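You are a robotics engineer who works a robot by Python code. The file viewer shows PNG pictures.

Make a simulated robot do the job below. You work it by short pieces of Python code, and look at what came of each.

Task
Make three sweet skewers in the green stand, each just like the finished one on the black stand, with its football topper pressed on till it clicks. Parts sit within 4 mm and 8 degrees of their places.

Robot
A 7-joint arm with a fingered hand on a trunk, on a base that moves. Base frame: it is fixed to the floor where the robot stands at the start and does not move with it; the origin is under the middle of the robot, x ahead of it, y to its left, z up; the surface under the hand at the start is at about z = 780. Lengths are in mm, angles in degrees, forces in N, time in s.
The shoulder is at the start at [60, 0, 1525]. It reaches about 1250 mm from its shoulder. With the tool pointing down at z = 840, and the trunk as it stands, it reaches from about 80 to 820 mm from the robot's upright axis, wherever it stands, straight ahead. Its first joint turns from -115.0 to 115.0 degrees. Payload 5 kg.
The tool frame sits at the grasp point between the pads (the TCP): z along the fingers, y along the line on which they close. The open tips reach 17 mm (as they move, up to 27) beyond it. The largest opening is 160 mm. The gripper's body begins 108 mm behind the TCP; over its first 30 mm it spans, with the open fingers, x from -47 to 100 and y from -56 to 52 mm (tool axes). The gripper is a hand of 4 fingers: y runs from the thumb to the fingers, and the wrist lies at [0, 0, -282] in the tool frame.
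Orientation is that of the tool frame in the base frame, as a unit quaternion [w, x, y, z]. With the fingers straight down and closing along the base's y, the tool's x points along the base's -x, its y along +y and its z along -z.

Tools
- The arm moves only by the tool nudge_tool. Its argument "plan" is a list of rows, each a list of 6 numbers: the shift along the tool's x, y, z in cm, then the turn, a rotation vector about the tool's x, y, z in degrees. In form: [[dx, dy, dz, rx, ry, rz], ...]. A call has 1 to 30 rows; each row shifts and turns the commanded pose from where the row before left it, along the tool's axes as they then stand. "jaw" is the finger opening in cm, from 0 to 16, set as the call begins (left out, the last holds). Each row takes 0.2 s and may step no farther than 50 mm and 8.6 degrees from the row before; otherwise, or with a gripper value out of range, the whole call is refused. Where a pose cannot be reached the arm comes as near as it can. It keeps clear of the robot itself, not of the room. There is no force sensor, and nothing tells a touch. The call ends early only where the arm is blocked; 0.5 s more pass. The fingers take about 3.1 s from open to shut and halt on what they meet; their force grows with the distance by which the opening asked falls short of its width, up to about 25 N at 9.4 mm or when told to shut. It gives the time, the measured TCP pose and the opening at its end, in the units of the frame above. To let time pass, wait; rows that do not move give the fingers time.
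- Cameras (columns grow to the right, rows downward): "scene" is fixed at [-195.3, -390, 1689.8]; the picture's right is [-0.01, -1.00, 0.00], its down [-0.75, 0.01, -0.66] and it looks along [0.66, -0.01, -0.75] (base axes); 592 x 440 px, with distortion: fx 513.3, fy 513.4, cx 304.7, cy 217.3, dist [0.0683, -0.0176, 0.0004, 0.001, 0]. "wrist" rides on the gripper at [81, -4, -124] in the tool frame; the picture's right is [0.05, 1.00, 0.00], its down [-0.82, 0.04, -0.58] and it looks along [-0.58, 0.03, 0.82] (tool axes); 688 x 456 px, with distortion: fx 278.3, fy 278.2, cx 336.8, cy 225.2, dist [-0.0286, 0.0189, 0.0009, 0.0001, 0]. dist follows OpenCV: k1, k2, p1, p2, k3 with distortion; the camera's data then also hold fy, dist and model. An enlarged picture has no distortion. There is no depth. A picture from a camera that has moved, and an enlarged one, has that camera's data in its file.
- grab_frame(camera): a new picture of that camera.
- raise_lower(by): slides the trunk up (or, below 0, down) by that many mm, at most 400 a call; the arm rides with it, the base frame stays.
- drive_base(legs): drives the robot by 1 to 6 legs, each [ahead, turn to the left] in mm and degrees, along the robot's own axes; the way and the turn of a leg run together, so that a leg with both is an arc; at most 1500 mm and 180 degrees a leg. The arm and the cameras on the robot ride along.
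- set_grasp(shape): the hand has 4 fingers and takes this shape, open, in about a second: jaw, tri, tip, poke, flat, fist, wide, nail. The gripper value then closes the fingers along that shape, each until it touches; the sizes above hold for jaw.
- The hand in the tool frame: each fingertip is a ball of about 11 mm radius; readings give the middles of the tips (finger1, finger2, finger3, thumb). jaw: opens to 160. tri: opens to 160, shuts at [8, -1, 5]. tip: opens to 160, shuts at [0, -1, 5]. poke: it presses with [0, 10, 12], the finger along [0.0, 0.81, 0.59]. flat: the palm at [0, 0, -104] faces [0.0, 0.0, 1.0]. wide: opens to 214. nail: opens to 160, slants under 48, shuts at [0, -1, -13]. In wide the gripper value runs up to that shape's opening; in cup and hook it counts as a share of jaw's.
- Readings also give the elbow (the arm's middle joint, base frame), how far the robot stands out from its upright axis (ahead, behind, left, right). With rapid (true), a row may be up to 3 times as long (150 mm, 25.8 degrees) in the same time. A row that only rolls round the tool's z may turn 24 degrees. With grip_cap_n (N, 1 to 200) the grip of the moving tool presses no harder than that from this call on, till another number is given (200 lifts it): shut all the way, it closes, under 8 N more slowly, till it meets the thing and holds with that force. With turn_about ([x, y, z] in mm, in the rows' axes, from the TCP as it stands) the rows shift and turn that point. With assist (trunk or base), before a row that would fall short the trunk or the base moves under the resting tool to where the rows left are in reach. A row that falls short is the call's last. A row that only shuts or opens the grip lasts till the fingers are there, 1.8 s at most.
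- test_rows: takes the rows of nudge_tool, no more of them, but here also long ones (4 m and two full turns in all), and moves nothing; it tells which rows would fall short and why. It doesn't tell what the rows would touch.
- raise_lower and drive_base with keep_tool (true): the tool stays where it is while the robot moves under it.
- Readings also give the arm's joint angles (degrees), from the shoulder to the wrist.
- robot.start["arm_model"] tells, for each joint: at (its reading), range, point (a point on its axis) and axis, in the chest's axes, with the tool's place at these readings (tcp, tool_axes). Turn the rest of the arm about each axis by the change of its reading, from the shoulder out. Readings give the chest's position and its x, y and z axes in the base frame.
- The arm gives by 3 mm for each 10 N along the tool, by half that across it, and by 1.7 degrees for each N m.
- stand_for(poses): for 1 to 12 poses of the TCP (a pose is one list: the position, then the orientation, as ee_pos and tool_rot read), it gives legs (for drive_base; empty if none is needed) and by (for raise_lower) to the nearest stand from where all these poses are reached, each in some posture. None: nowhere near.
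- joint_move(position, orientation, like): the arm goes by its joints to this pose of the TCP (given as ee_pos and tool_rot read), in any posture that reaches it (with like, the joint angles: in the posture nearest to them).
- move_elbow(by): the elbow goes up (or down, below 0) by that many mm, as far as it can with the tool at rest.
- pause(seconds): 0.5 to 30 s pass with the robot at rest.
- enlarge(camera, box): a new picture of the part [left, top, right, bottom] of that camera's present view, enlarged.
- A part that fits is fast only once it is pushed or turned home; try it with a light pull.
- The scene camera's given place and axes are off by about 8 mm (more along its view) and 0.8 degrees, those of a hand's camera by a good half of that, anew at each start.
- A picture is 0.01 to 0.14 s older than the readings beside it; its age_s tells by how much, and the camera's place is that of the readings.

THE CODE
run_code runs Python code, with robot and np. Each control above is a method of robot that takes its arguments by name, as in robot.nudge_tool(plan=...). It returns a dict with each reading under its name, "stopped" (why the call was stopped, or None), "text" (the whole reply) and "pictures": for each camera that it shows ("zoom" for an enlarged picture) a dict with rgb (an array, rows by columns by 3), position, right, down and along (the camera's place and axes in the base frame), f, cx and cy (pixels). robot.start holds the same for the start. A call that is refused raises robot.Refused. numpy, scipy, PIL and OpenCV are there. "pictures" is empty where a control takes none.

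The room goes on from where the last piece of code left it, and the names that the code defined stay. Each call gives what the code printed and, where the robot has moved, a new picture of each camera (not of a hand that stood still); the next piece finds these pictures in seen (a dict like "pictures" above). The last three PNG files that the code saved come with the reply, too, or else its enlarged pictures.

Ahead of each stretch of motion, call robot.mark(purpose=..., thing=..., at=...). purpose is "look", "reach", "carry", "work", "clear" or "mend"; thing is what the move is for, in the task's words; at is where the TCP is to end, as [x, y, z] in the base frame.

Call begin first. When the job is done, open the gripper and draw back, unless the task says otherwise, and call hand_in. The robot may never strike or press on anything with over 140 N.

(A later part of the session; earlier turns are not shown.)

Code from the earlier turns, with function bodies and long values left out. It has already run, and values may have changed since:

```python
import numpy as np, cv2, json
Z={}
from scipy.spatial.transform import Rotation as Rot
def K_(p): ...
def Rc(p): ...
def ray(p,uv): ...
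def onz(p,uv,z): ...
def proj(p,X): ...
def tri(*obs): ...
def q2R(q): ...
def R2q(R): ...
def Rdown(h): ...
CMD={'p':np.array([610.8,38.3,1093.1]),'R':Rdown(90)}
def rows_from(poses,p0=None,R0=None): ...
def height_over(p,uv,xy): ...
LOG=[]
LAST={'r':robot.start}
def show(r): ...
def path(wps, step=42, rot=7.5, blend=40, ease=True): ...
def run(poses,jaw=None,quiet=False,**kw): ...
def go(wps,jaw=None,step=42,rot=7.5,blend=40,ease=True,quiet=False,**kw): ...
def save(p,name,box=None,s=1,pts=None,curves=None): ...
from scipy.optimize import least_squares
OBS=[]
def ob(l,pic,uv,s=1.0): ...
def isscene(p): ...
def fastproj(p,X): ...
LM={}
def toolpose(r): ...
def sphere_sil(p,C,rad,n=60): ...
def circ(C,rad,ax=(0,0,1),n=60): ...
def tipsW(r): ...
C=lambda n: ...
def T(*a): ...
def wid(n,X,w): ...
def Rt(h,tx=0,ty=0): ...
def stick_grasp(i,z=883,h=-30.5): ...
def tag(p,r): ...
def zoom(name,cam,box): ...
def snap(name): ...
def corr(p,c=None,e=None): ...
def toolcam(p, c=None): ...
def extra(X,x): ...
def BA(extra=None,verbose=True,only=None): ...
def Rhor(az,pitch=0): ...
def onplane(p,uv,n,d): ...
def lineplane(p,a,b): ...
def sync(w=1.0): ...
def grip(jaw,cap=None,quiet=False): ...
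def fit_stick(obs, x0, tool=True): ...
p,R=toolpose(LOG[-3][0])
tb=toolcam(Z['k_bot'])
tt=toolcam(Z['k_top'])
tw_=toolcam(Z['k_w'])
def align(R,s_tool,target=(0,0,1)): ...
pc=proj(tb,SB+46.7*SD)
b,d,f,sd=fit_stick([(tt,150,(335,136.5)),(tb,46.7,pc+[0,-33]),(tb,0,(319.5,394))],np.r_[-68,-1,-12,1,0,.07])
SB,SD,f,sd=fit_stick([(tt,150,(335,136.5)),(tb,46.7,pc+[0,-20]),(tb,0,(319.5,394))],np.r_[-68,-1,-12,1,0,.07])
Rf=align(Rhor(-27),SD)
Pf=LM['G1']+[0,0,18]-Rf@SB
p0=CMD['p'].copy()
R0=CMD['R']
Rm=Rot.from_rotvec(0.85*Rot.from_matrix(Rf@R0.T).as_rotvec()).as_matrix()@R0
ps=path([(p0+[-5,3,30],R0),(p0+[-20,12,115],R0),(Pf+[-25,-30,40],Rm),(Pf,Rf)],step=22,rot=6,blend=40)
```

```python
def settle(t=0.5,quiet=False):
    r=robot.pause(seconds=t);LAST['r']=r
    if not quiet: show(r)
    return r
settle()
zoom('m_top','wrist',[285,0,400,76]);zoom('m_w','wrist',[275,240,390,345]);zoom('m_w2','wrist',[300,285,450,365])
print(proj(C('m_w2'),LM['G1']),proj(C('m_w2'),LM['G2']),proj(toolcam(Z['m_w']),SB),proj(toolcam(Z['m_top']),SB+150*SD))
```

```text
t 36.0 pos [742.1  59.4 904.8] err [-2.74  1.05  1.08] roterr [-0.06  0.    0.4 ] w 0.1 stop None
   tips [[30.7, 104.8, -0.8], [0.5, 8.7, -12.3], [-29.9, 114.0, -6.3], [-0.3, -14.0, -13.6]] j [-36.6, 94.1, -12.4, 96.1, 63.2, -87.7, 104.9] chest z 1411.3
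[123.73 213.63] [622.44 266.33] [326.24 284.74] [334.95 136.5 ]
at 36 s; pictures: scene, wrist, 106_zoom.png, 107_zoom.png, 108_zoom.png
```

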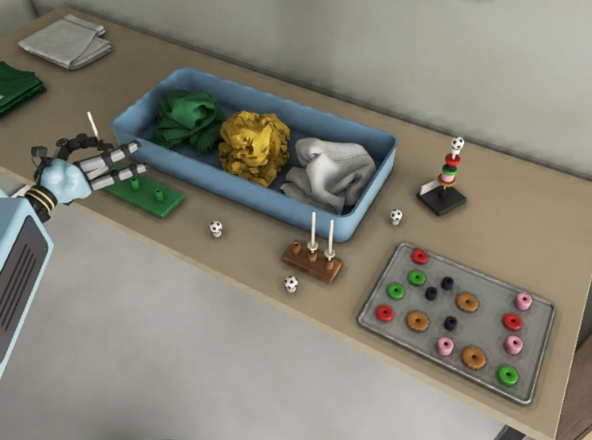

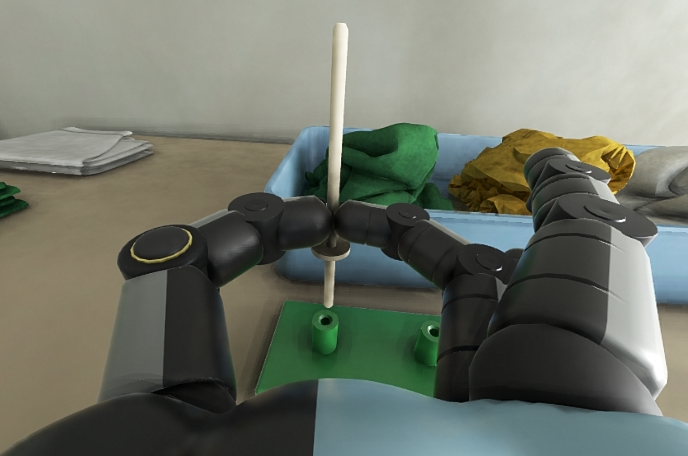

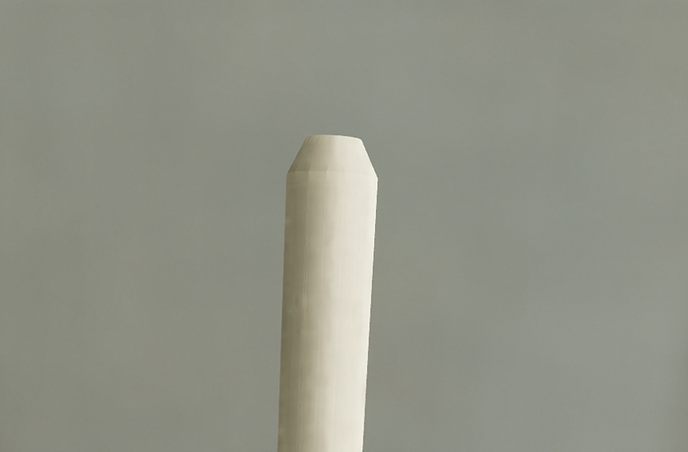

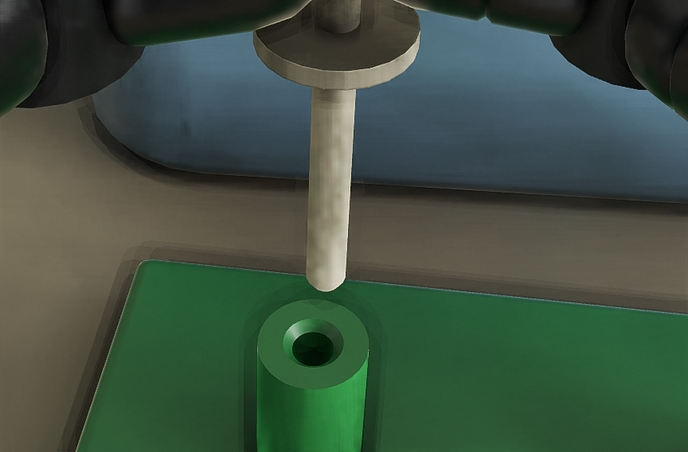

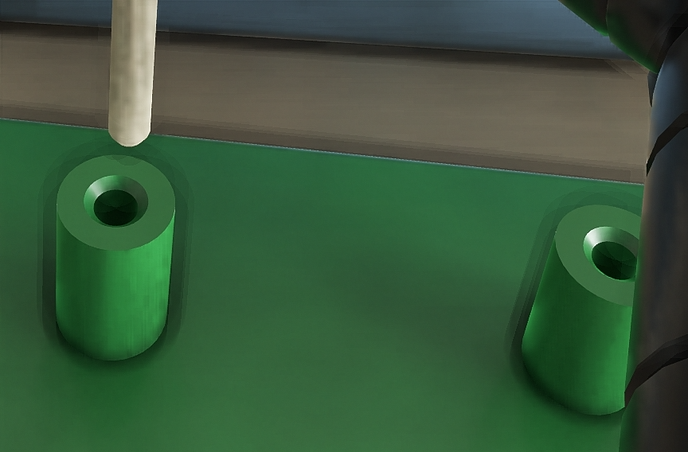

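```python
ob('G1','m_w2',(116,201.3),0.8);ob('G2','m_w2',(613,252),1.2);ob('G1','m_w',(313.3,343),0.8)
ob('B1','h_w',(613,7),50)
OBS.pop()
s=BA(extra,only='BGT');print(s.fun[-10:])
tb=toolcam(Z['k_bot']);tt=toolcam(Z['k_top'])
SB,SD,f,sd=fit_stick([(tt,150,(335,136.5)),(tb,46.7,pc+[0,-20]),(tb,0,(319.5,394))],np.r_[-68,-1,-12,1,0,.07]);print(SB,SD)
cp=C('m_w2');Bw=cp['tp']+cp['tR']@SB;print('bottom',Bw,'dir',cp['tR']@SD,'hole',LM['G1'],'by ray',onz(cp,(116,201.3),LM['G1'][2]))
print(proj(C('l_s'),Bw+(cp['tR']@SD)*130),proj(C('l_s'),Bw+(cp['tR']@SD)*80))
zoom('m_s','scene',[60,95,150,165]);print(proj(C('m_s'),Bw+(cp['tR']@SD)*150))
```

```text
cost 34.045042792203745 n 119
w [ 0.88  3.59 -4.03 -0.02 -0.01 -0.12] [0.39 0.39 0.42 0.07 0.07 0.06]
s [-2.67  4.01  5.11  0.05  0.49 -0.14] [2.06 2.49 2.   0.13 0.11 0.07]
E [[-0.05  0.04  0.11  0.05 -0.01 -0.03]
 [ 0.09 -0.08  0.14 -0.02 -0.01 -0.02]
 [ 0.14 -0.06  0.12  0.01 -0.02 -0.01]
 [-0.36  0.09 -0.04 -0.01  0.07 -0.01]
 [ 0.13  0.02 -0.09 -0.02 -0.01  0.03]
 [ 0.39  0.17 -0.24 -0.01 -0.01  0.05]
 [-0.41 -0.33 -0.09 -0.    0.01 -0.02]
 [ 0.1   0.25 -0.07  0.03 -0.01 -0.02]]
B1 [ 560.77 -207.72  805.01] [0.3  0.26 0.55]
B2 [ 408.96 -376.26  805.  ] [0.38 0.34 0.55]
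B3 [ 592.31 -617.82  805.01] [0.64 0.81 0.56]
G1 [739.76  63.17 819.4 ] [0.35 0.3  0.41]
G2 [700.29  -0.42 819.43] [0.28 0.26 0.41]
G3 [660.8  -64.01 819.39] [0.27 0.27 0.41]
T1 [ 496.23 -387.88  944.18] [0.35 0.4  0.52]
T2 [ 476.17 -422.07  944.23] [0.38 0.47 0.52]
T3 [ 456.23 -456.57  944.14] [0.46 0.51 0.55]
  big C1 [428. 405.] [2.14 2.34]
  big pink3 [262. 276.] [0.13 2.58]
[-0.52 -0.27 -0.23 -0.64  1.08 -0.59 -1.04 -0.08  0.54  0.01]
[-66.41  -0.91 -12.87] [ 1.   -0.01  0.07]
bottom [735.23  63.68 837.53] dir [0. 0. 1.] hole [739.76  63.17 819.4 ] by ray [739.74  63.21 819.4 ]
[205.    32.06] [246.75 143.57]
[186.83 110.89]
at 36 s; pictures: 110_zoom.png
```

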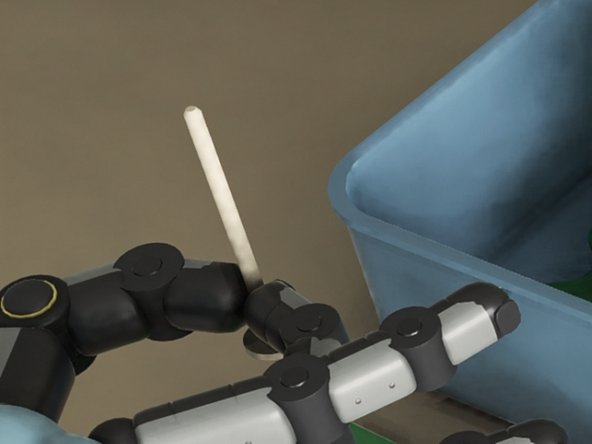

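```python
dlt=LM['G1']+[0,0,3]-Bw
R=CMD['R'];p0=CMD['p'].copy()
robot.mark(purpose='mend',thing='fallen stick',at=(p0+dlt+[0,0,-28]).tolist())
r=run([(p0+dlt*[.8,.8,.5],R),(p0+dlt,R),(p0+dlt,R),(p0+dlt,R)])
zz=zoom('n_w','wrist',[290,270,370,335]);cp=C(zz);Bw=cp['tp']+cp['tR']@SB;print(Bw,proj(cp,LM['G1']),proj(cp,Bw))
save(zz,'v1',curves=[proj(cp,circ(LM['G1'],9.2)),proj(cp,circ(Bw+[0,0,2],3)),proj(cp,circ([Bw[0],Bw[1],LM['G1'][2]],3))]);
```

```text
t 36.8 pos [747.9  59.  889.1] err [-1.48  1.15  0.51] roterr [-0.06  0.    0.4 ] w 0.1 stop None
   tips [[30.7, 104.8, -0.8], [0.5, 8.7, -12.3], [-29.9, 114.0, -6.3], [-0.3, -14.0, -13.6]] j [-36.1, 95.8, -12.3, 93.5, 63.2, -87.5, 104.2] chest z 1411.3
[741.18  63.45 821.91] [340.68 280.77] [332.42 252.27]
at 37 s; pictures: scene, wrist, v1.png
```

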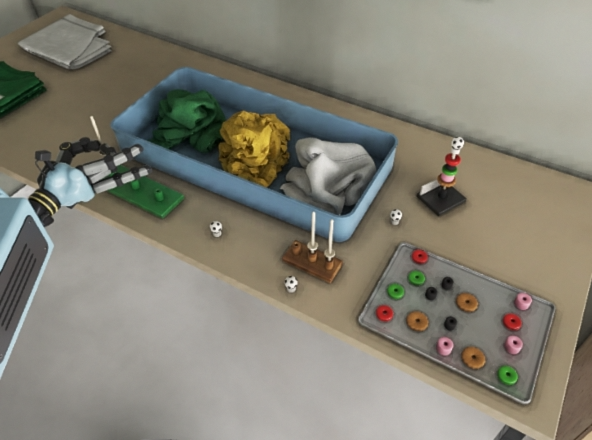

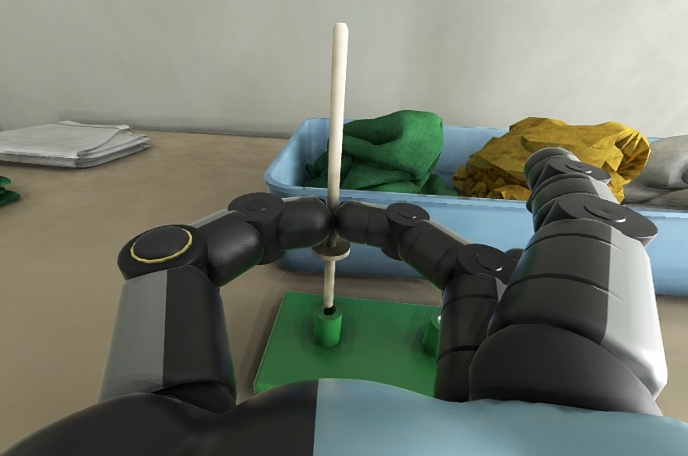

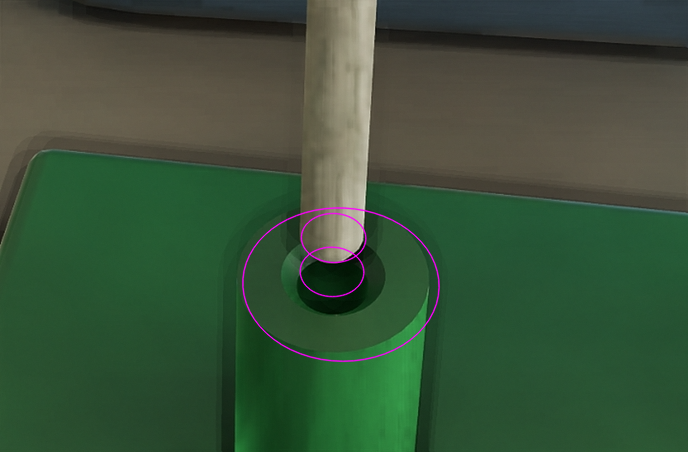

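```python
p0=CMD['p'].copy()
r=run([(p0+[-0.3,0,-z],R) for z in (3,7,12,18,23,27,29,29,29)])
zz=zoom('o_w','wrist',[275,225,390,330]);cp=C(zz);Bw=cp['tp']+cp['tR']@SB;print(Bw)
save(zz,'v1',curves=[proj(cp,circ(LM['G1'],9.2)),proj(cp,circ(Bw+[0,0,45.2],11))]);zoom('o_top','wrist',[285,0,400,76]);
```

```text
t 38.7 pos [747.4  58.1 859.7] err [-1.68  0.25  0.11] roterr [-0.06  0.    0.4 ] w 0.1 stop None
   tips [[30.7, 104.8, -0.8], [0.5, 8.7, -12.3], [-29.9, 114.0, -6.3], [-0.3, -14.0, -13.6]] j [-35.5, 99.0, -11.8, 89.6, 63.3, -87.6, 103.3] chest z 1411.3
[740.6   62.78 792.62]
at 39 s; pictures: scene, wrist, v1.png
```

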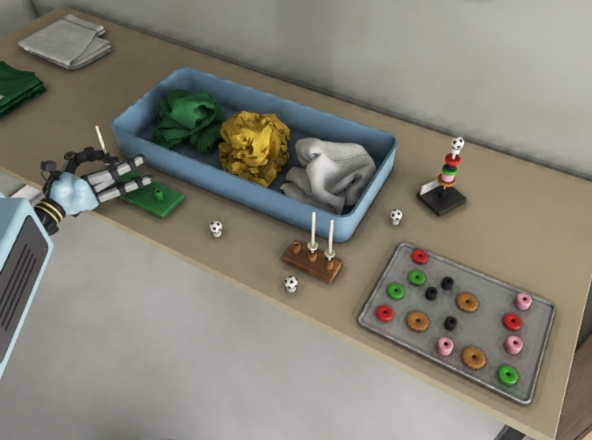

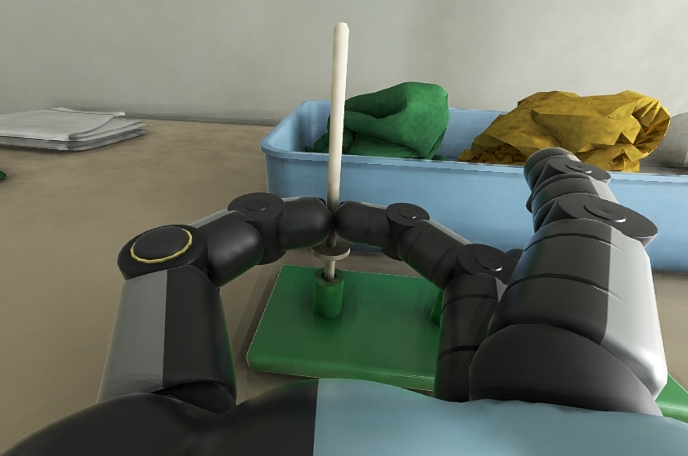

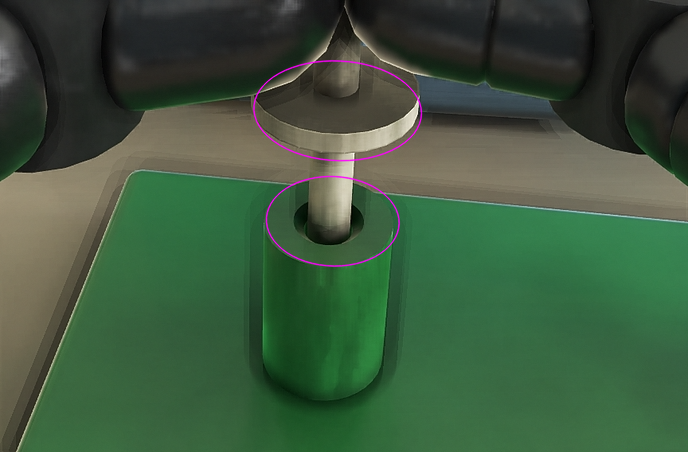

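```python
save(Z['o_top'],'v1',pts=[(335,136.5)])
cp=C('o_top');print(height_over(cp,(335,136.5),LM['G1']))
zoom('o_model','scene',[425,165,470,210]);save(Z['o_model'],'v2');
```

```text
(array([739.89,  63.42, 942.53]), np.float64(0.28138008477506815))
at 39 s; pictures: v1.png, v2.png
```

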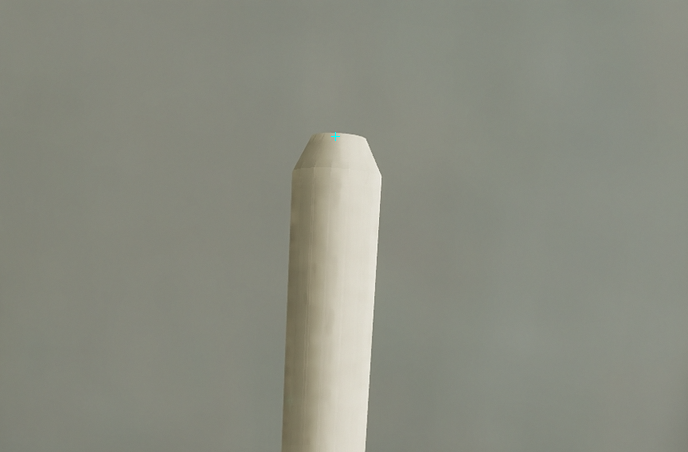

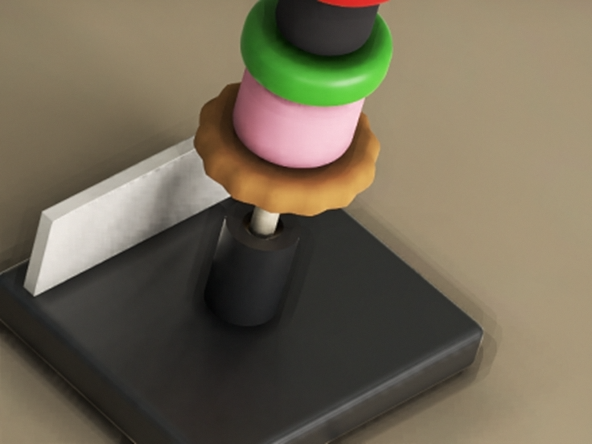

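```python
p0=CMD['p'].copy()
r=run([(p0+[0,0,-z],R) for z in (1.8,3.5,3.5,3.5)])
zz=zoom('p_top','wrist',[285,0,400,76]);save(zz,'v1',pts=[(335,136.5)]);print(height_over(C(zz),(335,136.5),LM['G1']))
```

```text
t 39.6 pos [747.8  58.2 856.8] err [-1.28  0.35  0.71] roterr [-0.06  0.    0.4 ] w 0.1 stop None
   tips [[30.7, 104.8, -0.8], [0.5, 8.7, -12.3], [-29.9, 114.0, -6.3], [-0.3, -14.0, -13.6]] j [-35.4, 99.4, -11.8, 89.0, 63.3, -87.5, 103.1] chest z 1412.8
(array([740.09,  63.82, 939.55]), np.float64(0.7222384572493621))
at 40 s; pictures: scene, wrist, v1.png
```

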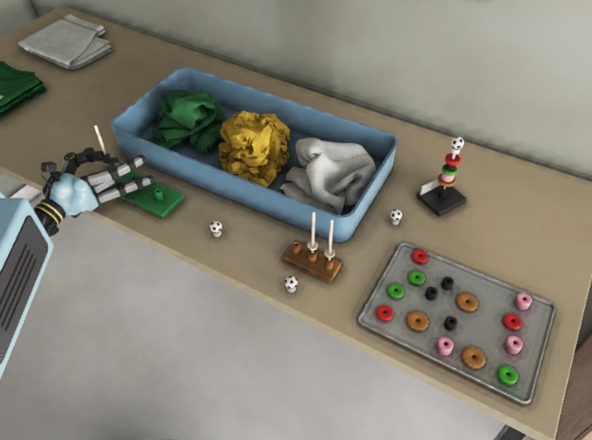

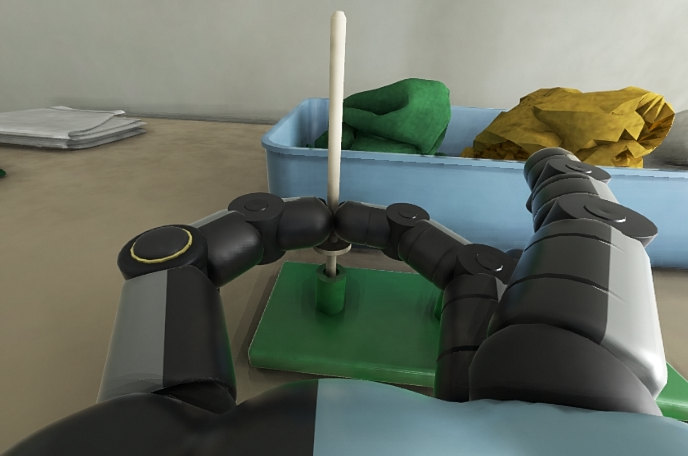

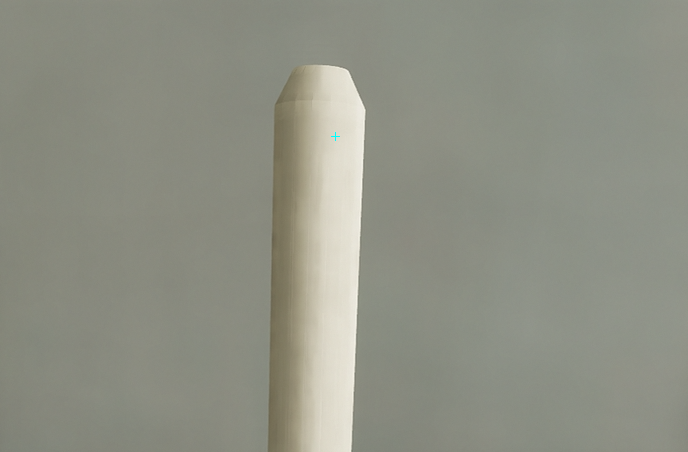

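```python
def side_grasp(i,az,z=874):
    a,b=LM['C%d'%i],LM['T%d'%i]; P=a+(b-a)*(z-a[2])/(b[2]-a[2]); R=Rhor(az); return P-R@np.array([0,-1.3,-7.5]),R
p0=CMD['p'].copy();R0=CMD['R']
for az in (-58,-65):
    P,R=side_grasp(2,az)
    ps=path([(p0-R0[:,2]*50+[0,0,18],R0),(P-R[:,2]*70+[0,0,10],R),(P-R[:,2]*30,R)],step=42,blend=30)
    print(az,P,len(ps),robot.test_rows(plan=rows_from(ps+[(P,R)]))['text'])
```

```text
-58 [ 479.02 -429.04  874.  ] 16 every row is in reach
fingertips at the last pose, as now bent (base frame): [[390.0, -485.0, 904.0], [466.0, -424.0, 874.0], [380.0, -485.0, 844.0], [484.0, -410.0, 874.0]]
-65 [ 478.14 -429.34  874.  ] 16 every row is in reach
fingertips at the last pose, as now bent (base frame): [[383.0, -474.0, 905.0], [466.0, -423.0, 875.0], [373.0, -473.0, 844.0], [485.0, -411.0, 875.0]]
at 40 s; pictures: scene, wrist
```

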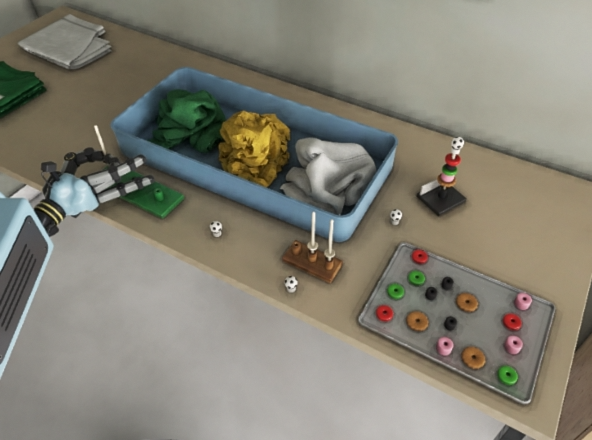

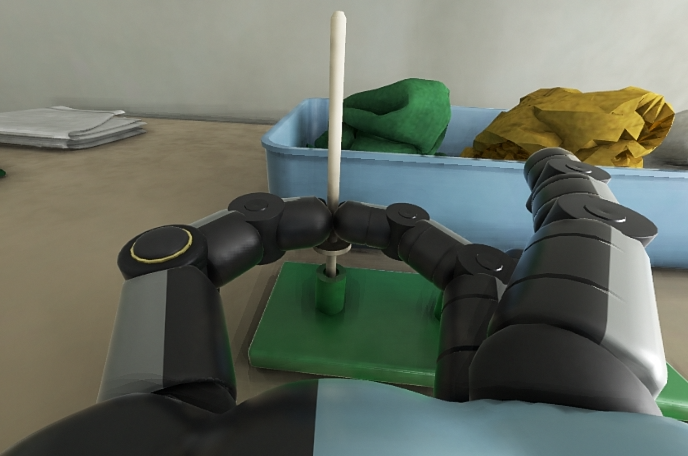

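```python
robot.mark(purpose='clear',thing='first stick',at=(p0-R0[:,2]*50+[0,0,18]).tolist())
r=grip(20)
P,R=side_grasp(2,-62)
robot.mark(purpose='reach',thing='second stick',at=P.tolist())
ps=path([(p0-R0[:,2]*50+[0,0,18],R0),(P-R[:,2]*70+[0,0,10],R),(P-R[:,2]*25,R)],step=40,blend=25)
r=run(ps+[ps[-1]]*2)
snap('q');zoom('q_w','wrist',[270,20,440,300]);zoom('q_s','scene',[75,115,175,200]);
```

```text
t 41.3 pos [748.5  58.6 855.1] err [-0.58  0.75 -0.99] roterr [-0.06  0.    0.4 ] w 20.0 stop None
   tips [[29.8, 121.3, -12.0], [0.4, 20.8, -11.2], [-29.3, 123.6, -13.6], [-0.1, -23.3, -13.9]] j [-35.4, 99.5, -11.8, 88.7, 63.3, -87.5, 102.9] chest z 1411.1
t 45.4 pos [ 468.4 -406.   872.2] err [ 1.62  1.15 -1.8 ] roterr [-0.04 -0.07  0.42] w 20.0 stop None
   tips [[30.5, 121.7, -11.3], [0.4, 20.8, -11.2], [-29.3, 123.6, -13.6], [-0.1, -23.3, -13.9]] j [-8.0, 105.4, -23.4, 109.9, 65.3, -81.2, 131.4] chest z 1409.9
at 45 s; pictures: scene, wrist, 128_zoom.png, 129_zoom.png
```

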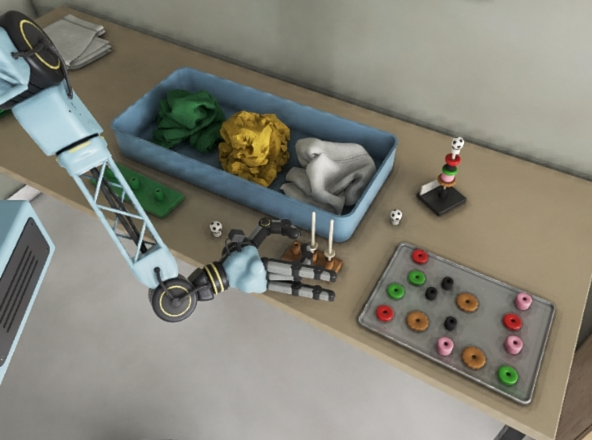

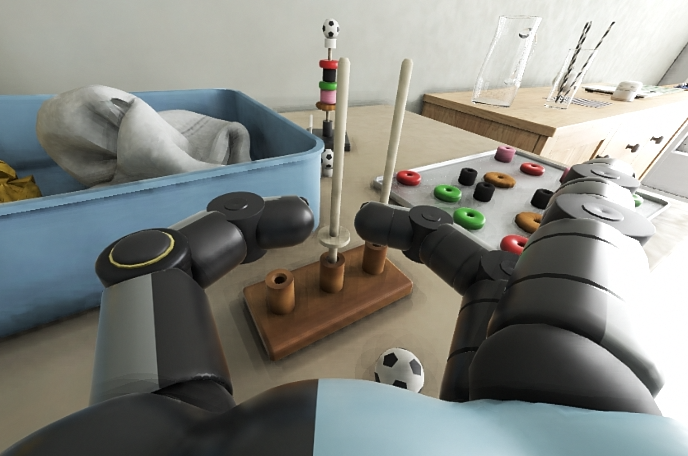

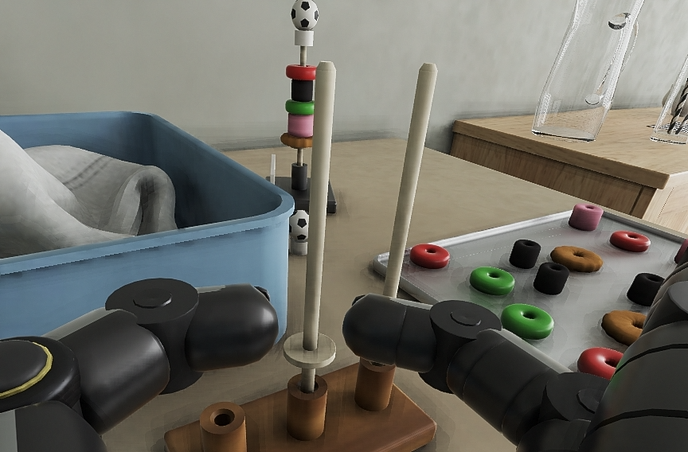

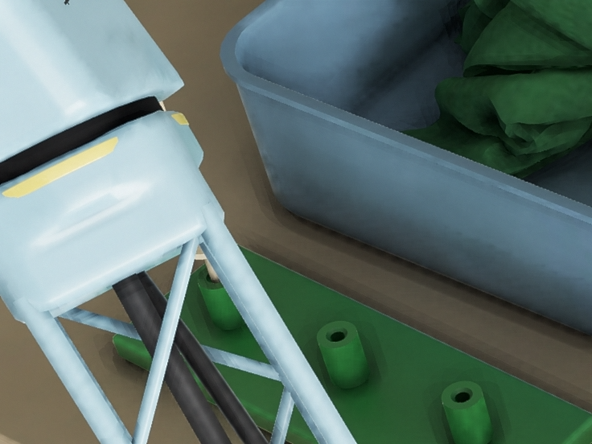

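```python
snap('q')
zoom('q_model','wrist',[270,10,400,150]);zoom('q_tray','wrist',[390,135,590,265]);zoom('q_col','wrist',[260,215,430,400]);
for n,ks in [('q_model',['T2']),('q_w',['T2','T3','C2','B3']),('q_col',['C2','B2']),('q_tray',['red1','green1','green2','black1','black2','black3','bis1','bis2','pink1','red3','red2'])]:
    print(n,{k:proj(C(n),LM[k]).round(1).tolist() for k in ks})
```

```text
q_model {'T2': [373.4, 144.8]}
q_w {'T2': [326.3, 56.8], 'T3': [429.7, 59.1], 'C2': [309.4, 347.5], 'B3': [299.7, 223.6]}
q_col {'C2': [316.2, 48.0], 'B2': [475.8, 386.0]}
q_tray {'red1': [66.4, 139.0], 'green1': [199.8, 191.4], 'green2': [275.6, 275.8], 'black1': [275.3, 120.8], 'black2': [332.0, 174.8], 'black3': [538.5, 197.5], 'bis1': [380.1, 146.8], 'bis2': [508.8, 296.5], 'pink1': [404.4, 45.2], 'red3': [493.9, 109.0], 'red2': [453.6, 376.7]}
at 45 s; pictures: 132_zoom.png, 133_zoom.png, 134_zoom.png
```

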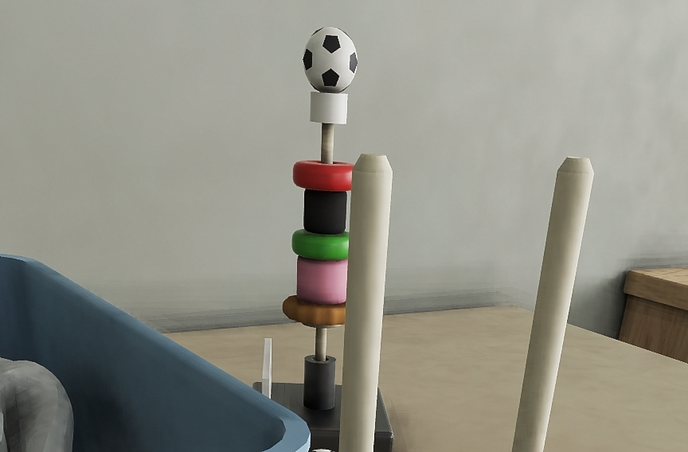

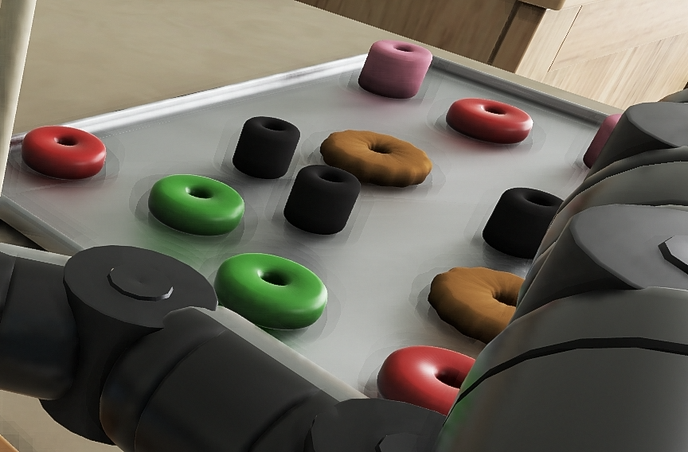

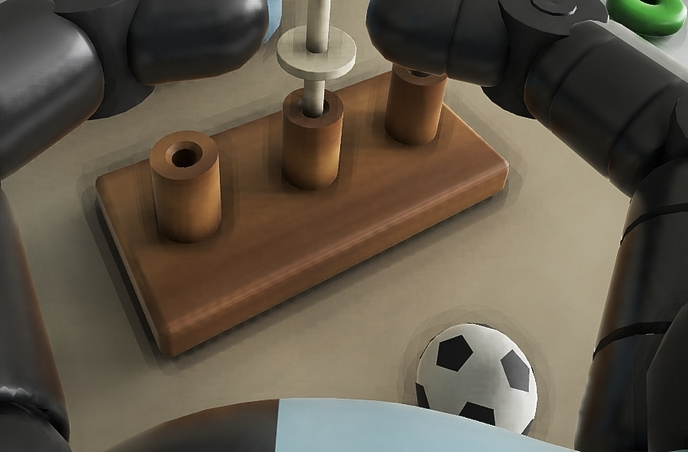

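```python
ob('T2','q_model',(373,155.5),1.5);ob('T3','q_model',(578,158),1.5);ob('C2','q_col',(317,49),1);ob('B2','q_col',(477,385),2)
for l,uv in dict(red1=(67,142),green1=(199,193),green2=(272,278),black1=(276,124),black2=(333,177),bis1=(380,150),pink1=(404,48),red3=(493,111)).items(): ob(l,'q_tray',uv,2.5)
ob('MB','q_model',(331,60),1.5);ob('MB','model2',(313,84),1);ob('MS','q_model',(320,359),1.5);ob('MS','o_model',(263,227),3);ob('MS','b_ball3',(435,275),1.5)
s=BA(extra,only='BCGTM')
cp=C('q_model');M=(LM['MS']+LM['MB'])/2;o=cp['position'];dd=(M-o)[:2];dd/=np.linalg.norm(dd)
for k,uv,rr in [('sleeve top',(329,93),9),('sleeve bot',(329,123),9),('red top',(327,162),0),('red/black',(325,191),11),('black/green',(324,233),11),('green/pink',(322,261),14),('pink/bis',(321,304),14),('bis bot',(320,325),14)]:
    print(k,height_over(cp,uv,M[:2]-dd*rr)[0][2])
settle()
p,R_=toolpose(LAST['r']);print(R_.T@(LM['C2']-p),R_.T@(LM['T2']-p),R_.T@(LM['T3']-p))
```

```text
cost 40.081907848286605 n 136
w [ 0.97  3.5  -4.2  -0.03 -0.02 -0.12] [0.27 0.29 0.37 0.05 0.05 0.06]
s [-2.05  3.96  4.49  0.04  0.47 -0.12] [1.87 2.06 1.82 0.11 0.1  0.05]
E [[-0.06  0.29  0.65 -0.03 -0.01  0.02]
 [-0.03 -0.02  0.07  0.06 -0.02 -0.03]
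 [ 0.12 -0.04  0.13 -0.01 -0.02 -0.02]
 [ 0.13 -0.17 -0.07 -0.   -0.01  0.  ]
 [-0.36 -0.04 -0.01 -0.02  0.08 -0.02]
 [ 0.14 -0.1  -0.12 -0.02 -0.    0.03]
 [ 0.37  0.19 -0.25 -0.01 -0.01  0.06]
 [-0.39 -0.24 -0.12  0.    0.01 -0.02]
 [ 0.07  0.22 -0.09  0.03 -0.01 -0.02]]
B1 [ 560.7  -207.81  804.84] [0.28 0.26 0.45]
B2 [ 408.84 -376.41  804.83] [0.29 0.32 0.45]
B3 [ 592.23 -618.14  804.84] [0.5  0.76 0.46]
C1 [ 496.51 -387.35  841.06] [0.29 0.37 0.56]
C2 [ 476.12 -422.18  841.09] [0.29 0.43 0.54]
C3 [ 456.02 -456.7   841.09] [0.45 0.54 0.6 ]
G1 [739.77  63.24 819.39] [0.32 0.27 0.37]
G2 [700.28  -0.39 819.42] [0.26 0.24 0.37]
G3 [660.76 -64.01 819.37] [0.26 0.26 0.37]
MB [ 662.97 -738.63  957.28] [1.03 1.12 0.74]
MS [ 663.52 -738.85  819.41] [0.84 1.33 0.98]
T1 [ 496.24 -388.12  943.83] [0.28 0.38 0.41]
T2 [ 476.19 -422.34  943.85] [0.27 0.41 0.39]
T3 [ 456.15 -456.92  943.79] [0.32 0.47 0.41]
  big C1 [428. 405.] [2.34 2.33]
  big pink3 [262. 276.] [0.18 2.5 ]
sleeve top 944.20326001352
sleeve bot 932.2187325506684
red top 915.317173891766
red/black 903.6299667589755
black/green 884.8210592422921
green/pink 872.2125352853764
pink/bis 851.4116576792972
bis bot 840.8384041238029
t 45.9 pos [ 468.3 -405.9  872.2] err [ 1.52  1.25 -1.8 ] roterr [-0.08 -0.14  0.38] w 20.0 stop None
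   tips [[30.5, 121.7, -11.3], [0.4, 20.8, -11.2], [-29.3, 123.6, -13.6], [-0.1, -23.3, -13.9]] j [-8.0, 105.4, -23.4, 109.9, 65.3, -81.2, 131.4] chest z 1409.9
[-31.15   0.91  17.96] [71.61  0.77 18.39] [71.54 34.83 39.29]
at 46 s; pictures: scene, wrist
```

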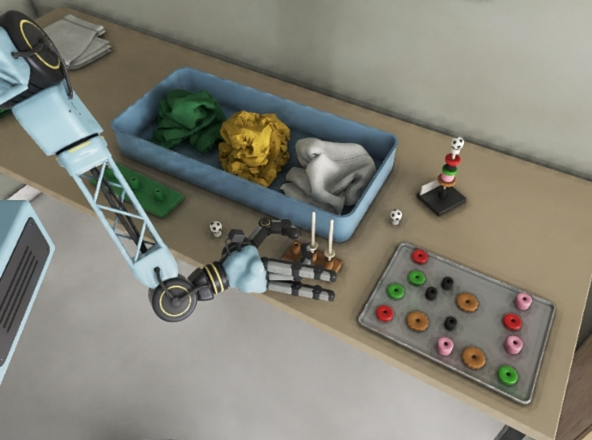

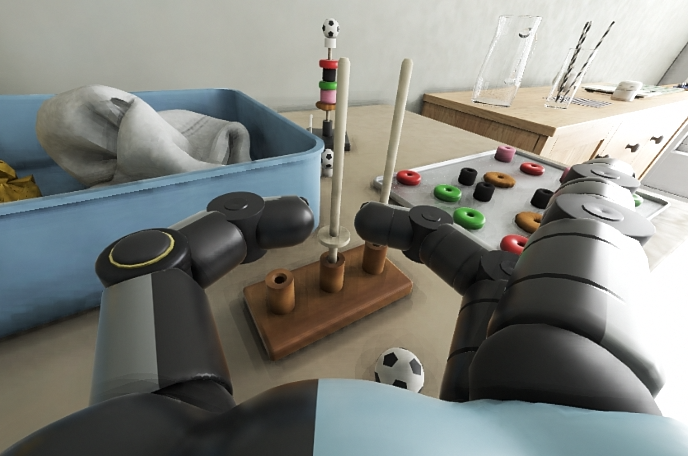

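```python
def rel(dt): return CMD['p']+CMD['R']@np.array(dt,float)
R=CMD['R'];P=rel([0,2.1,26.6])
r=run([(rel([0,1,9]),R),(rel([0,2,20]),R),(P,R),(P,R),(P,R)])
p,R_=toolpose(r);print(R_.T@(LM['C2']-p),R_.T@(LM['T2']-p))
r=grip(0,4)
robot.mark(purpose='carry',thing='second stick',at=[700,0,870])
r=run([(P+[0,0,5],R),(P+[0,0,12],R),(P+[0,0,14],R),(P+[0,0,14],R)])
zoom('r_top','wrist',[285,10,400,86]);zoom('r_bot','wrist',[275,235,390,311]);
```

```text
t 47.0 pos [ 480.  -432.   873.9] err [ 2.58 -0.38 -0.1 ] roterr [-0.04 -0.07  0.42] w 20.0 stop None
   tips [[30.5, 121.7, -11.3], [0.4, 20.8, -11.2], [-29.3, 123.6, -13.6], [-0.1, -23.3, -13.9]] j [-6.6, 105.7, -25.8, 107.9, 63.6, -79.2, 131.0] chest z 1409.1
[-32.8   -1.23 -10.52] [ 69.96  -1.29 -10.22]
t 48.7 pos [ 480.  -431.8  873.9] err [ 2.58 -0.18 -0.1 ] roterr [-0.04 -0.07  0.42] w 1.9 stop None
   tips [[29.9, 114.2, -7.2], [-0.8, 10.5, -12.0], [-29.8, 112.6, -4.5], [1.0, -14.8, -13.9]] j [-6.6, 105.7, -25.8, 108.0, 63.6, -79.2, 131.1] chest z 1409.1
t 49.7 pos [ 479.  -432.8  887.7] err [ 1.58 -1.18 -0.3 ] roterr [-0.04 -0.07  0.42] w 1.9 stop None
   tips [[30.2, 106.1, -1.1], [-0.8, 10.5, -12.0], [-30.1, 106.0, -1.4], [1.0, -14.8, -13.9]] j [-6.7, 104.4, -26.2, 110.1, 62.8, -79.3, 132.0] chest z 1409.0
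at 50 s; pictures: scene, wrist, 140_zoom.png, 141_zoom.png
```

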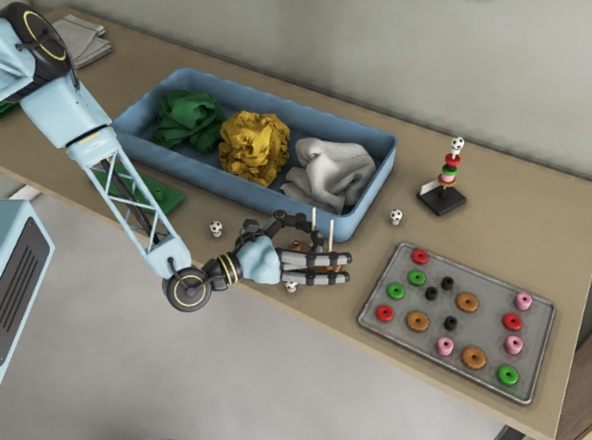

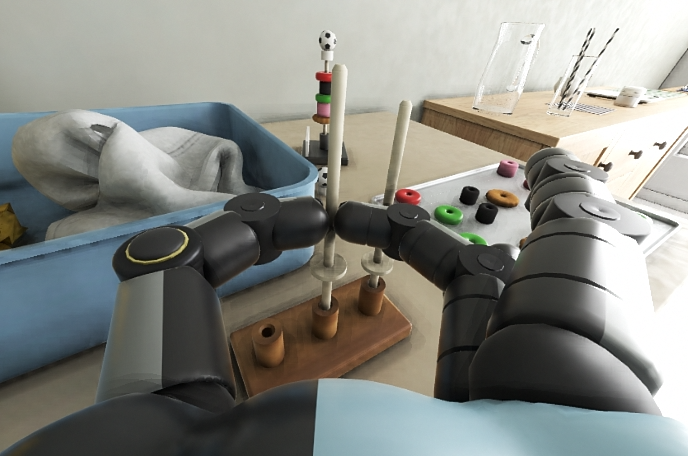

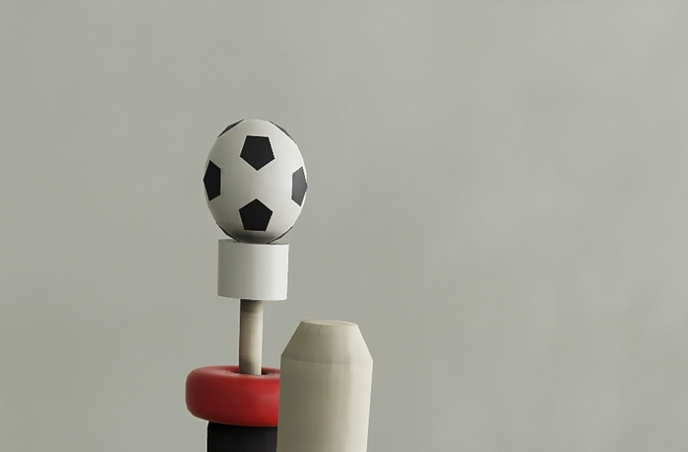

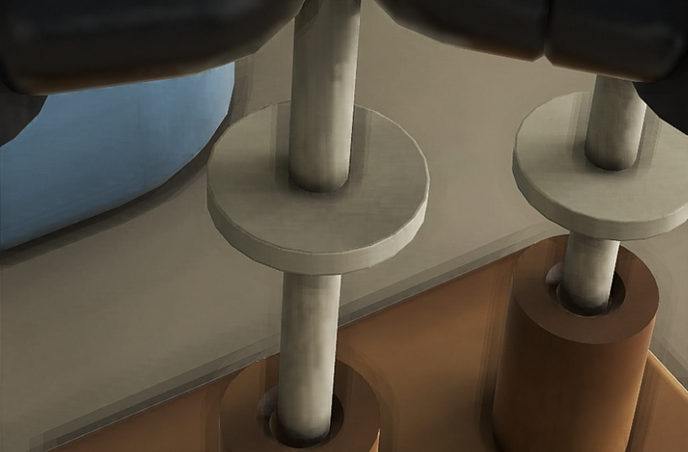

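```python
settle(1.5)
zoom('s_top','wrist',[285,10,400,86]);zoom('s_bot','wrist',[275,235,390,311]);
```

```text
t 51.2 pos [ 479.  -432.8  887.6] err [ 1.58 -1.18 -0.4 ] roterr [0.   0.   0.38] w 1.9 stop None
   tips [[30.2, 106.1, -1.1], [-0.8, 10.5, -12.0], [-30.1, 106.0, -1.4], [1.0, -14.8, -13.9]] j [-6.7, 104.4, -26.2, 110.0, 62.9, -79.3, 131.9] chest z 1409.1
at 51 s; pictures: scene, wrist, 144_zoom.png, 145_zoom.png
```

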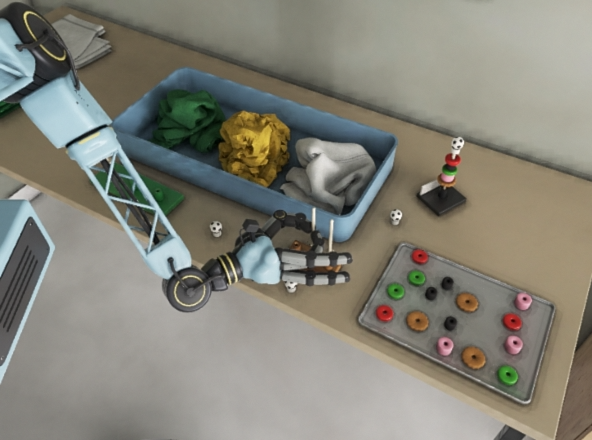

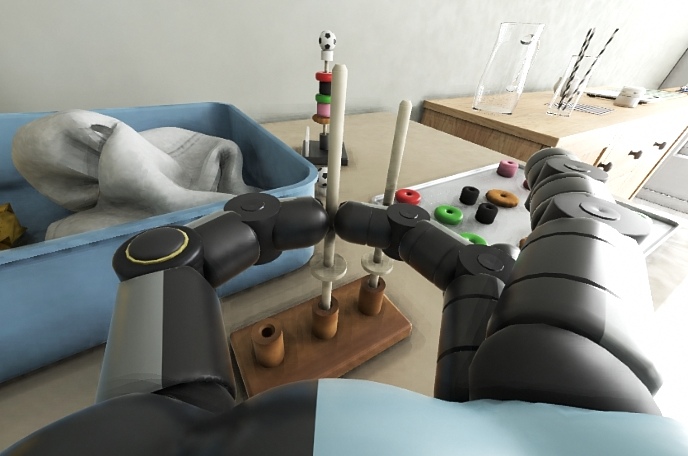

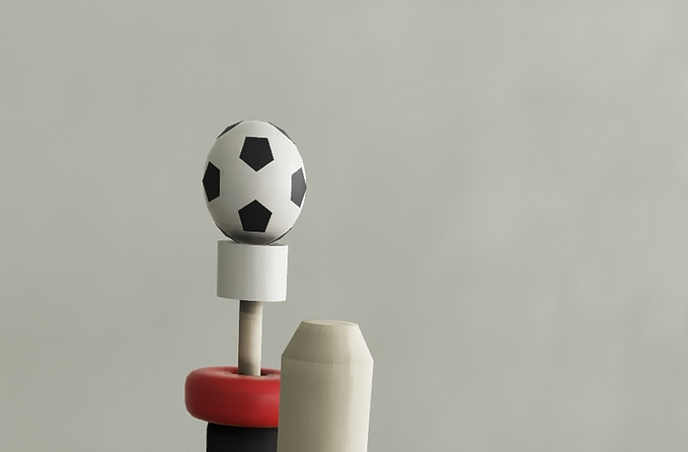

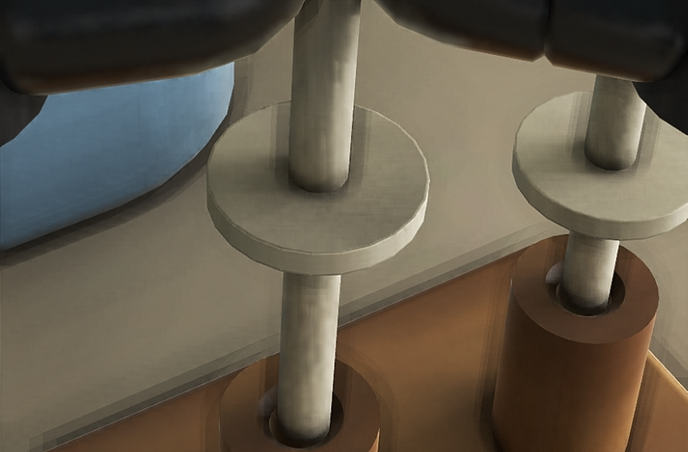

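```python
OFF=np.array([-1.5,0.5,0.5]) # measured minus commanded, near the green stand
SB=np.array([-80.7,-1.6,-10.4]);SD=np.array([1,0,0.])
p0=CMD['p'].copy();R0=CMD['R'];Rf=Rhor(-27.4);Pf=LM['G2']+[0,0,12]-Rf@SB-OFF
robot.mark(purpose='carry',thing='second stick',at=(Pf-[0,0,38]).tolist())
ps=[(p0+[0,0,8],R0),(p0+[0,0,18],R0)];C0=dict(CMD);CMD['p']=ps[-1][0]
ps+=path([(p0+[0,0,50],R0),(Pf+[-15,-25,18],Rf),(Pf,Rf)],step=34,blend=25);CMD.update(C0)
r=run(ps+[ps[-1]]*3)
zoom('t_top','wrist',[285,10,400,86]);zoom('t_bot','wrist',[255,245,410,348]);
```

```text
t 55.7 pos [709.7  -4.4 913.9] err [-0.58  2.7   2.28] roterr [-0.16 -0.3   0.15] w 1.9 stop None
   tips [[30.2, 106.1, -1.1], [-0.7, 8.9, -12.3], [-30.9, 104.9, -0.2], [1.0, -14.8, -13.9]] j [-36.3, 92.5, -15.9, 105.7, 60.6, -84.7, 113.4] chest z 1409.2
at 56 s; pictures: scene, wrist, 148_zoom.png, 149_zoom.png
```

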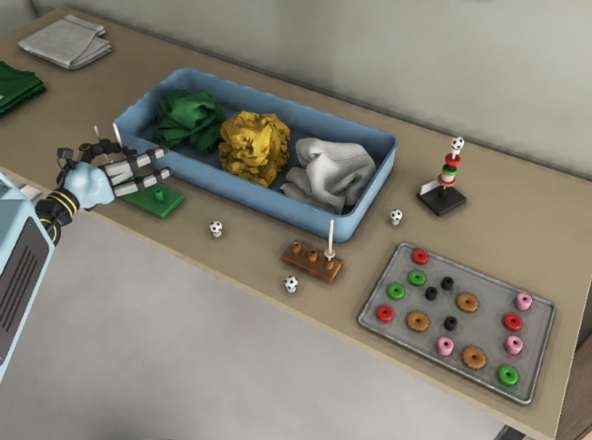

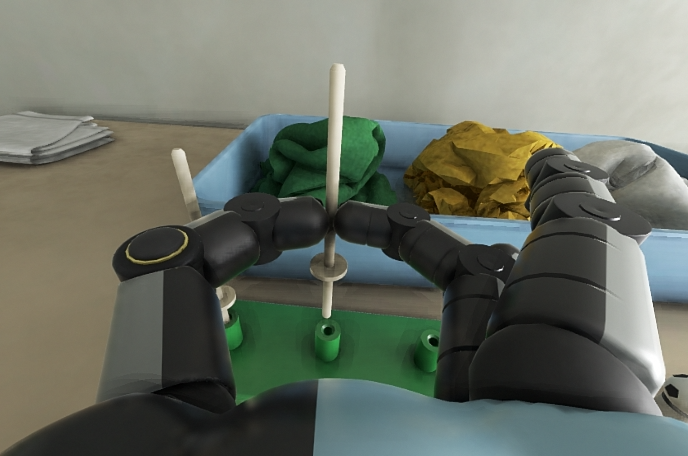

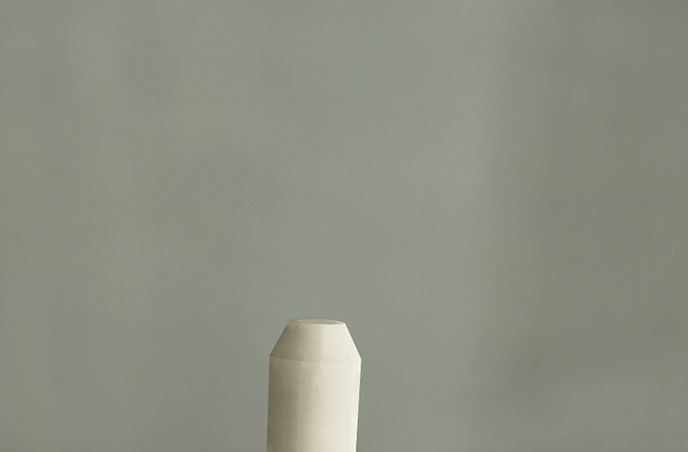

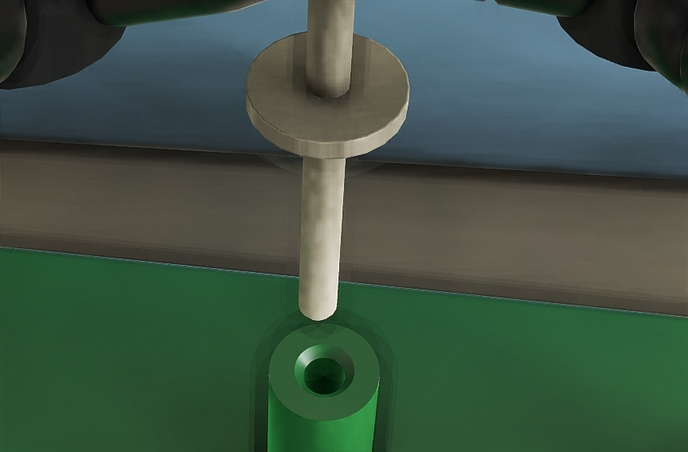

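```python
def stick_align(top_uv,col_uv,bot_uv,hole_uv,G,nt='t_top',nb='t_bot'):
    tt=toolcam(Z[nt]);tb=toolcam(Z[nb])
    b,d,f,sd=fit_stick([(tt,150,top_uv),(tb,48,col_uv),(tb,0,bot_uv)],np.r_[-80,-1,-10,1,0,0]);print('in hand',b,d*100,f)
    cp=C(nb);Bw=cp['tp']+cp['tR']@b;H=onz(cp,hole_uv,LM[G][2]);print('bottom',Bw,'dir',cp['tR']@d*100,'hole by ray',H,'map',LM[G])
    save(Z[nb],'v1',curves=[proj(tb,circ(b+d*s,r_,d)) for s,r_ in [(0,1.8),(2,3),(45,11),(48,11)]]+[proj(cp,circ(H,9.1))])
    return b,d,Bw,H
SB,SD,Bw,H=stick_align((316,321.5),(328,86),(317.5,312),(324.5,371),'G2')
```

```text
in hand [-79.37  -1.75 -11.01] [100.    -0.29   0.15] [ 0.04  0.   -0.24 -0.01  0.19  0.01 -0.  ]
bottom [701.07   1.86 834.39] dir [ -0.14   0.52 100.  ] hole by ray [700.21   0.51 819.42] map [700.28  -0.39 819.42]
at 56 s; pictures: v1.png
```

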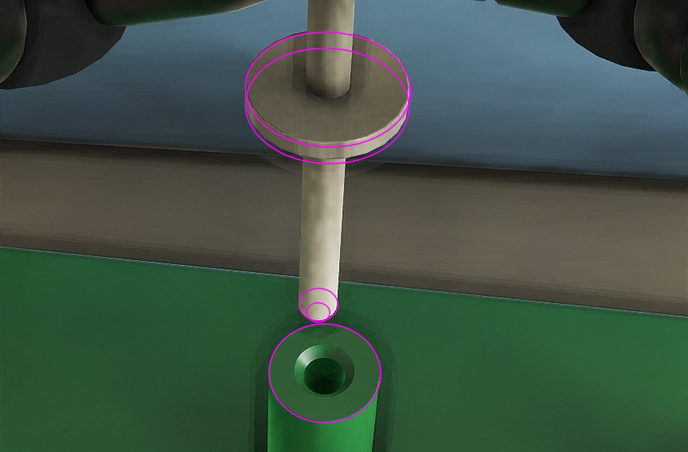

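```python
def insert(Bw,H):
    p0=CMD['p'].copy();R=CMD['R'];dxy=np.r_[(H-Bw)[:2],0];hz=Bw[2]-H[2]
    zs=[hz*.4,hz-4,hz-1,hz+3,hz+9,hz+16,hz+22,hz+26,hz+28,hz+28,hz+28]
    return run([(p0+dxy*min(1,(i+1)/1.5)-[0,0,z],R) for i,z in enumerate(zs)])
r=insert(Bw,H)
zz=zoom('u_top','wrist',[285,10,400,86]);zoom('u_bot','wrist',[255,225,410,328]);print(C(zz)['tp']+C(zz)['tR']@SB)
```

```text
t 58.0 pos [705.9  -6.3 868.8] err [-3.52  2.15  0.16] roterr [-0.16 -0.3   0.15] w 1.6 stop None
   tips [[30.2, 106.1, -1.1], [0.2, 8.1, -13.1], [-30.9, 104.9, -0.2], [1.0, -14.8, -13.9]] j [-35.2, 97.3, -14.9, 100.3, 61.1, -85.4, 112.5] chest z 1409.2
[697.55  -0.18 789.46]
at 58 s; pictures: scene, wrist, 152_zoom.png, 153_zoom.png
```

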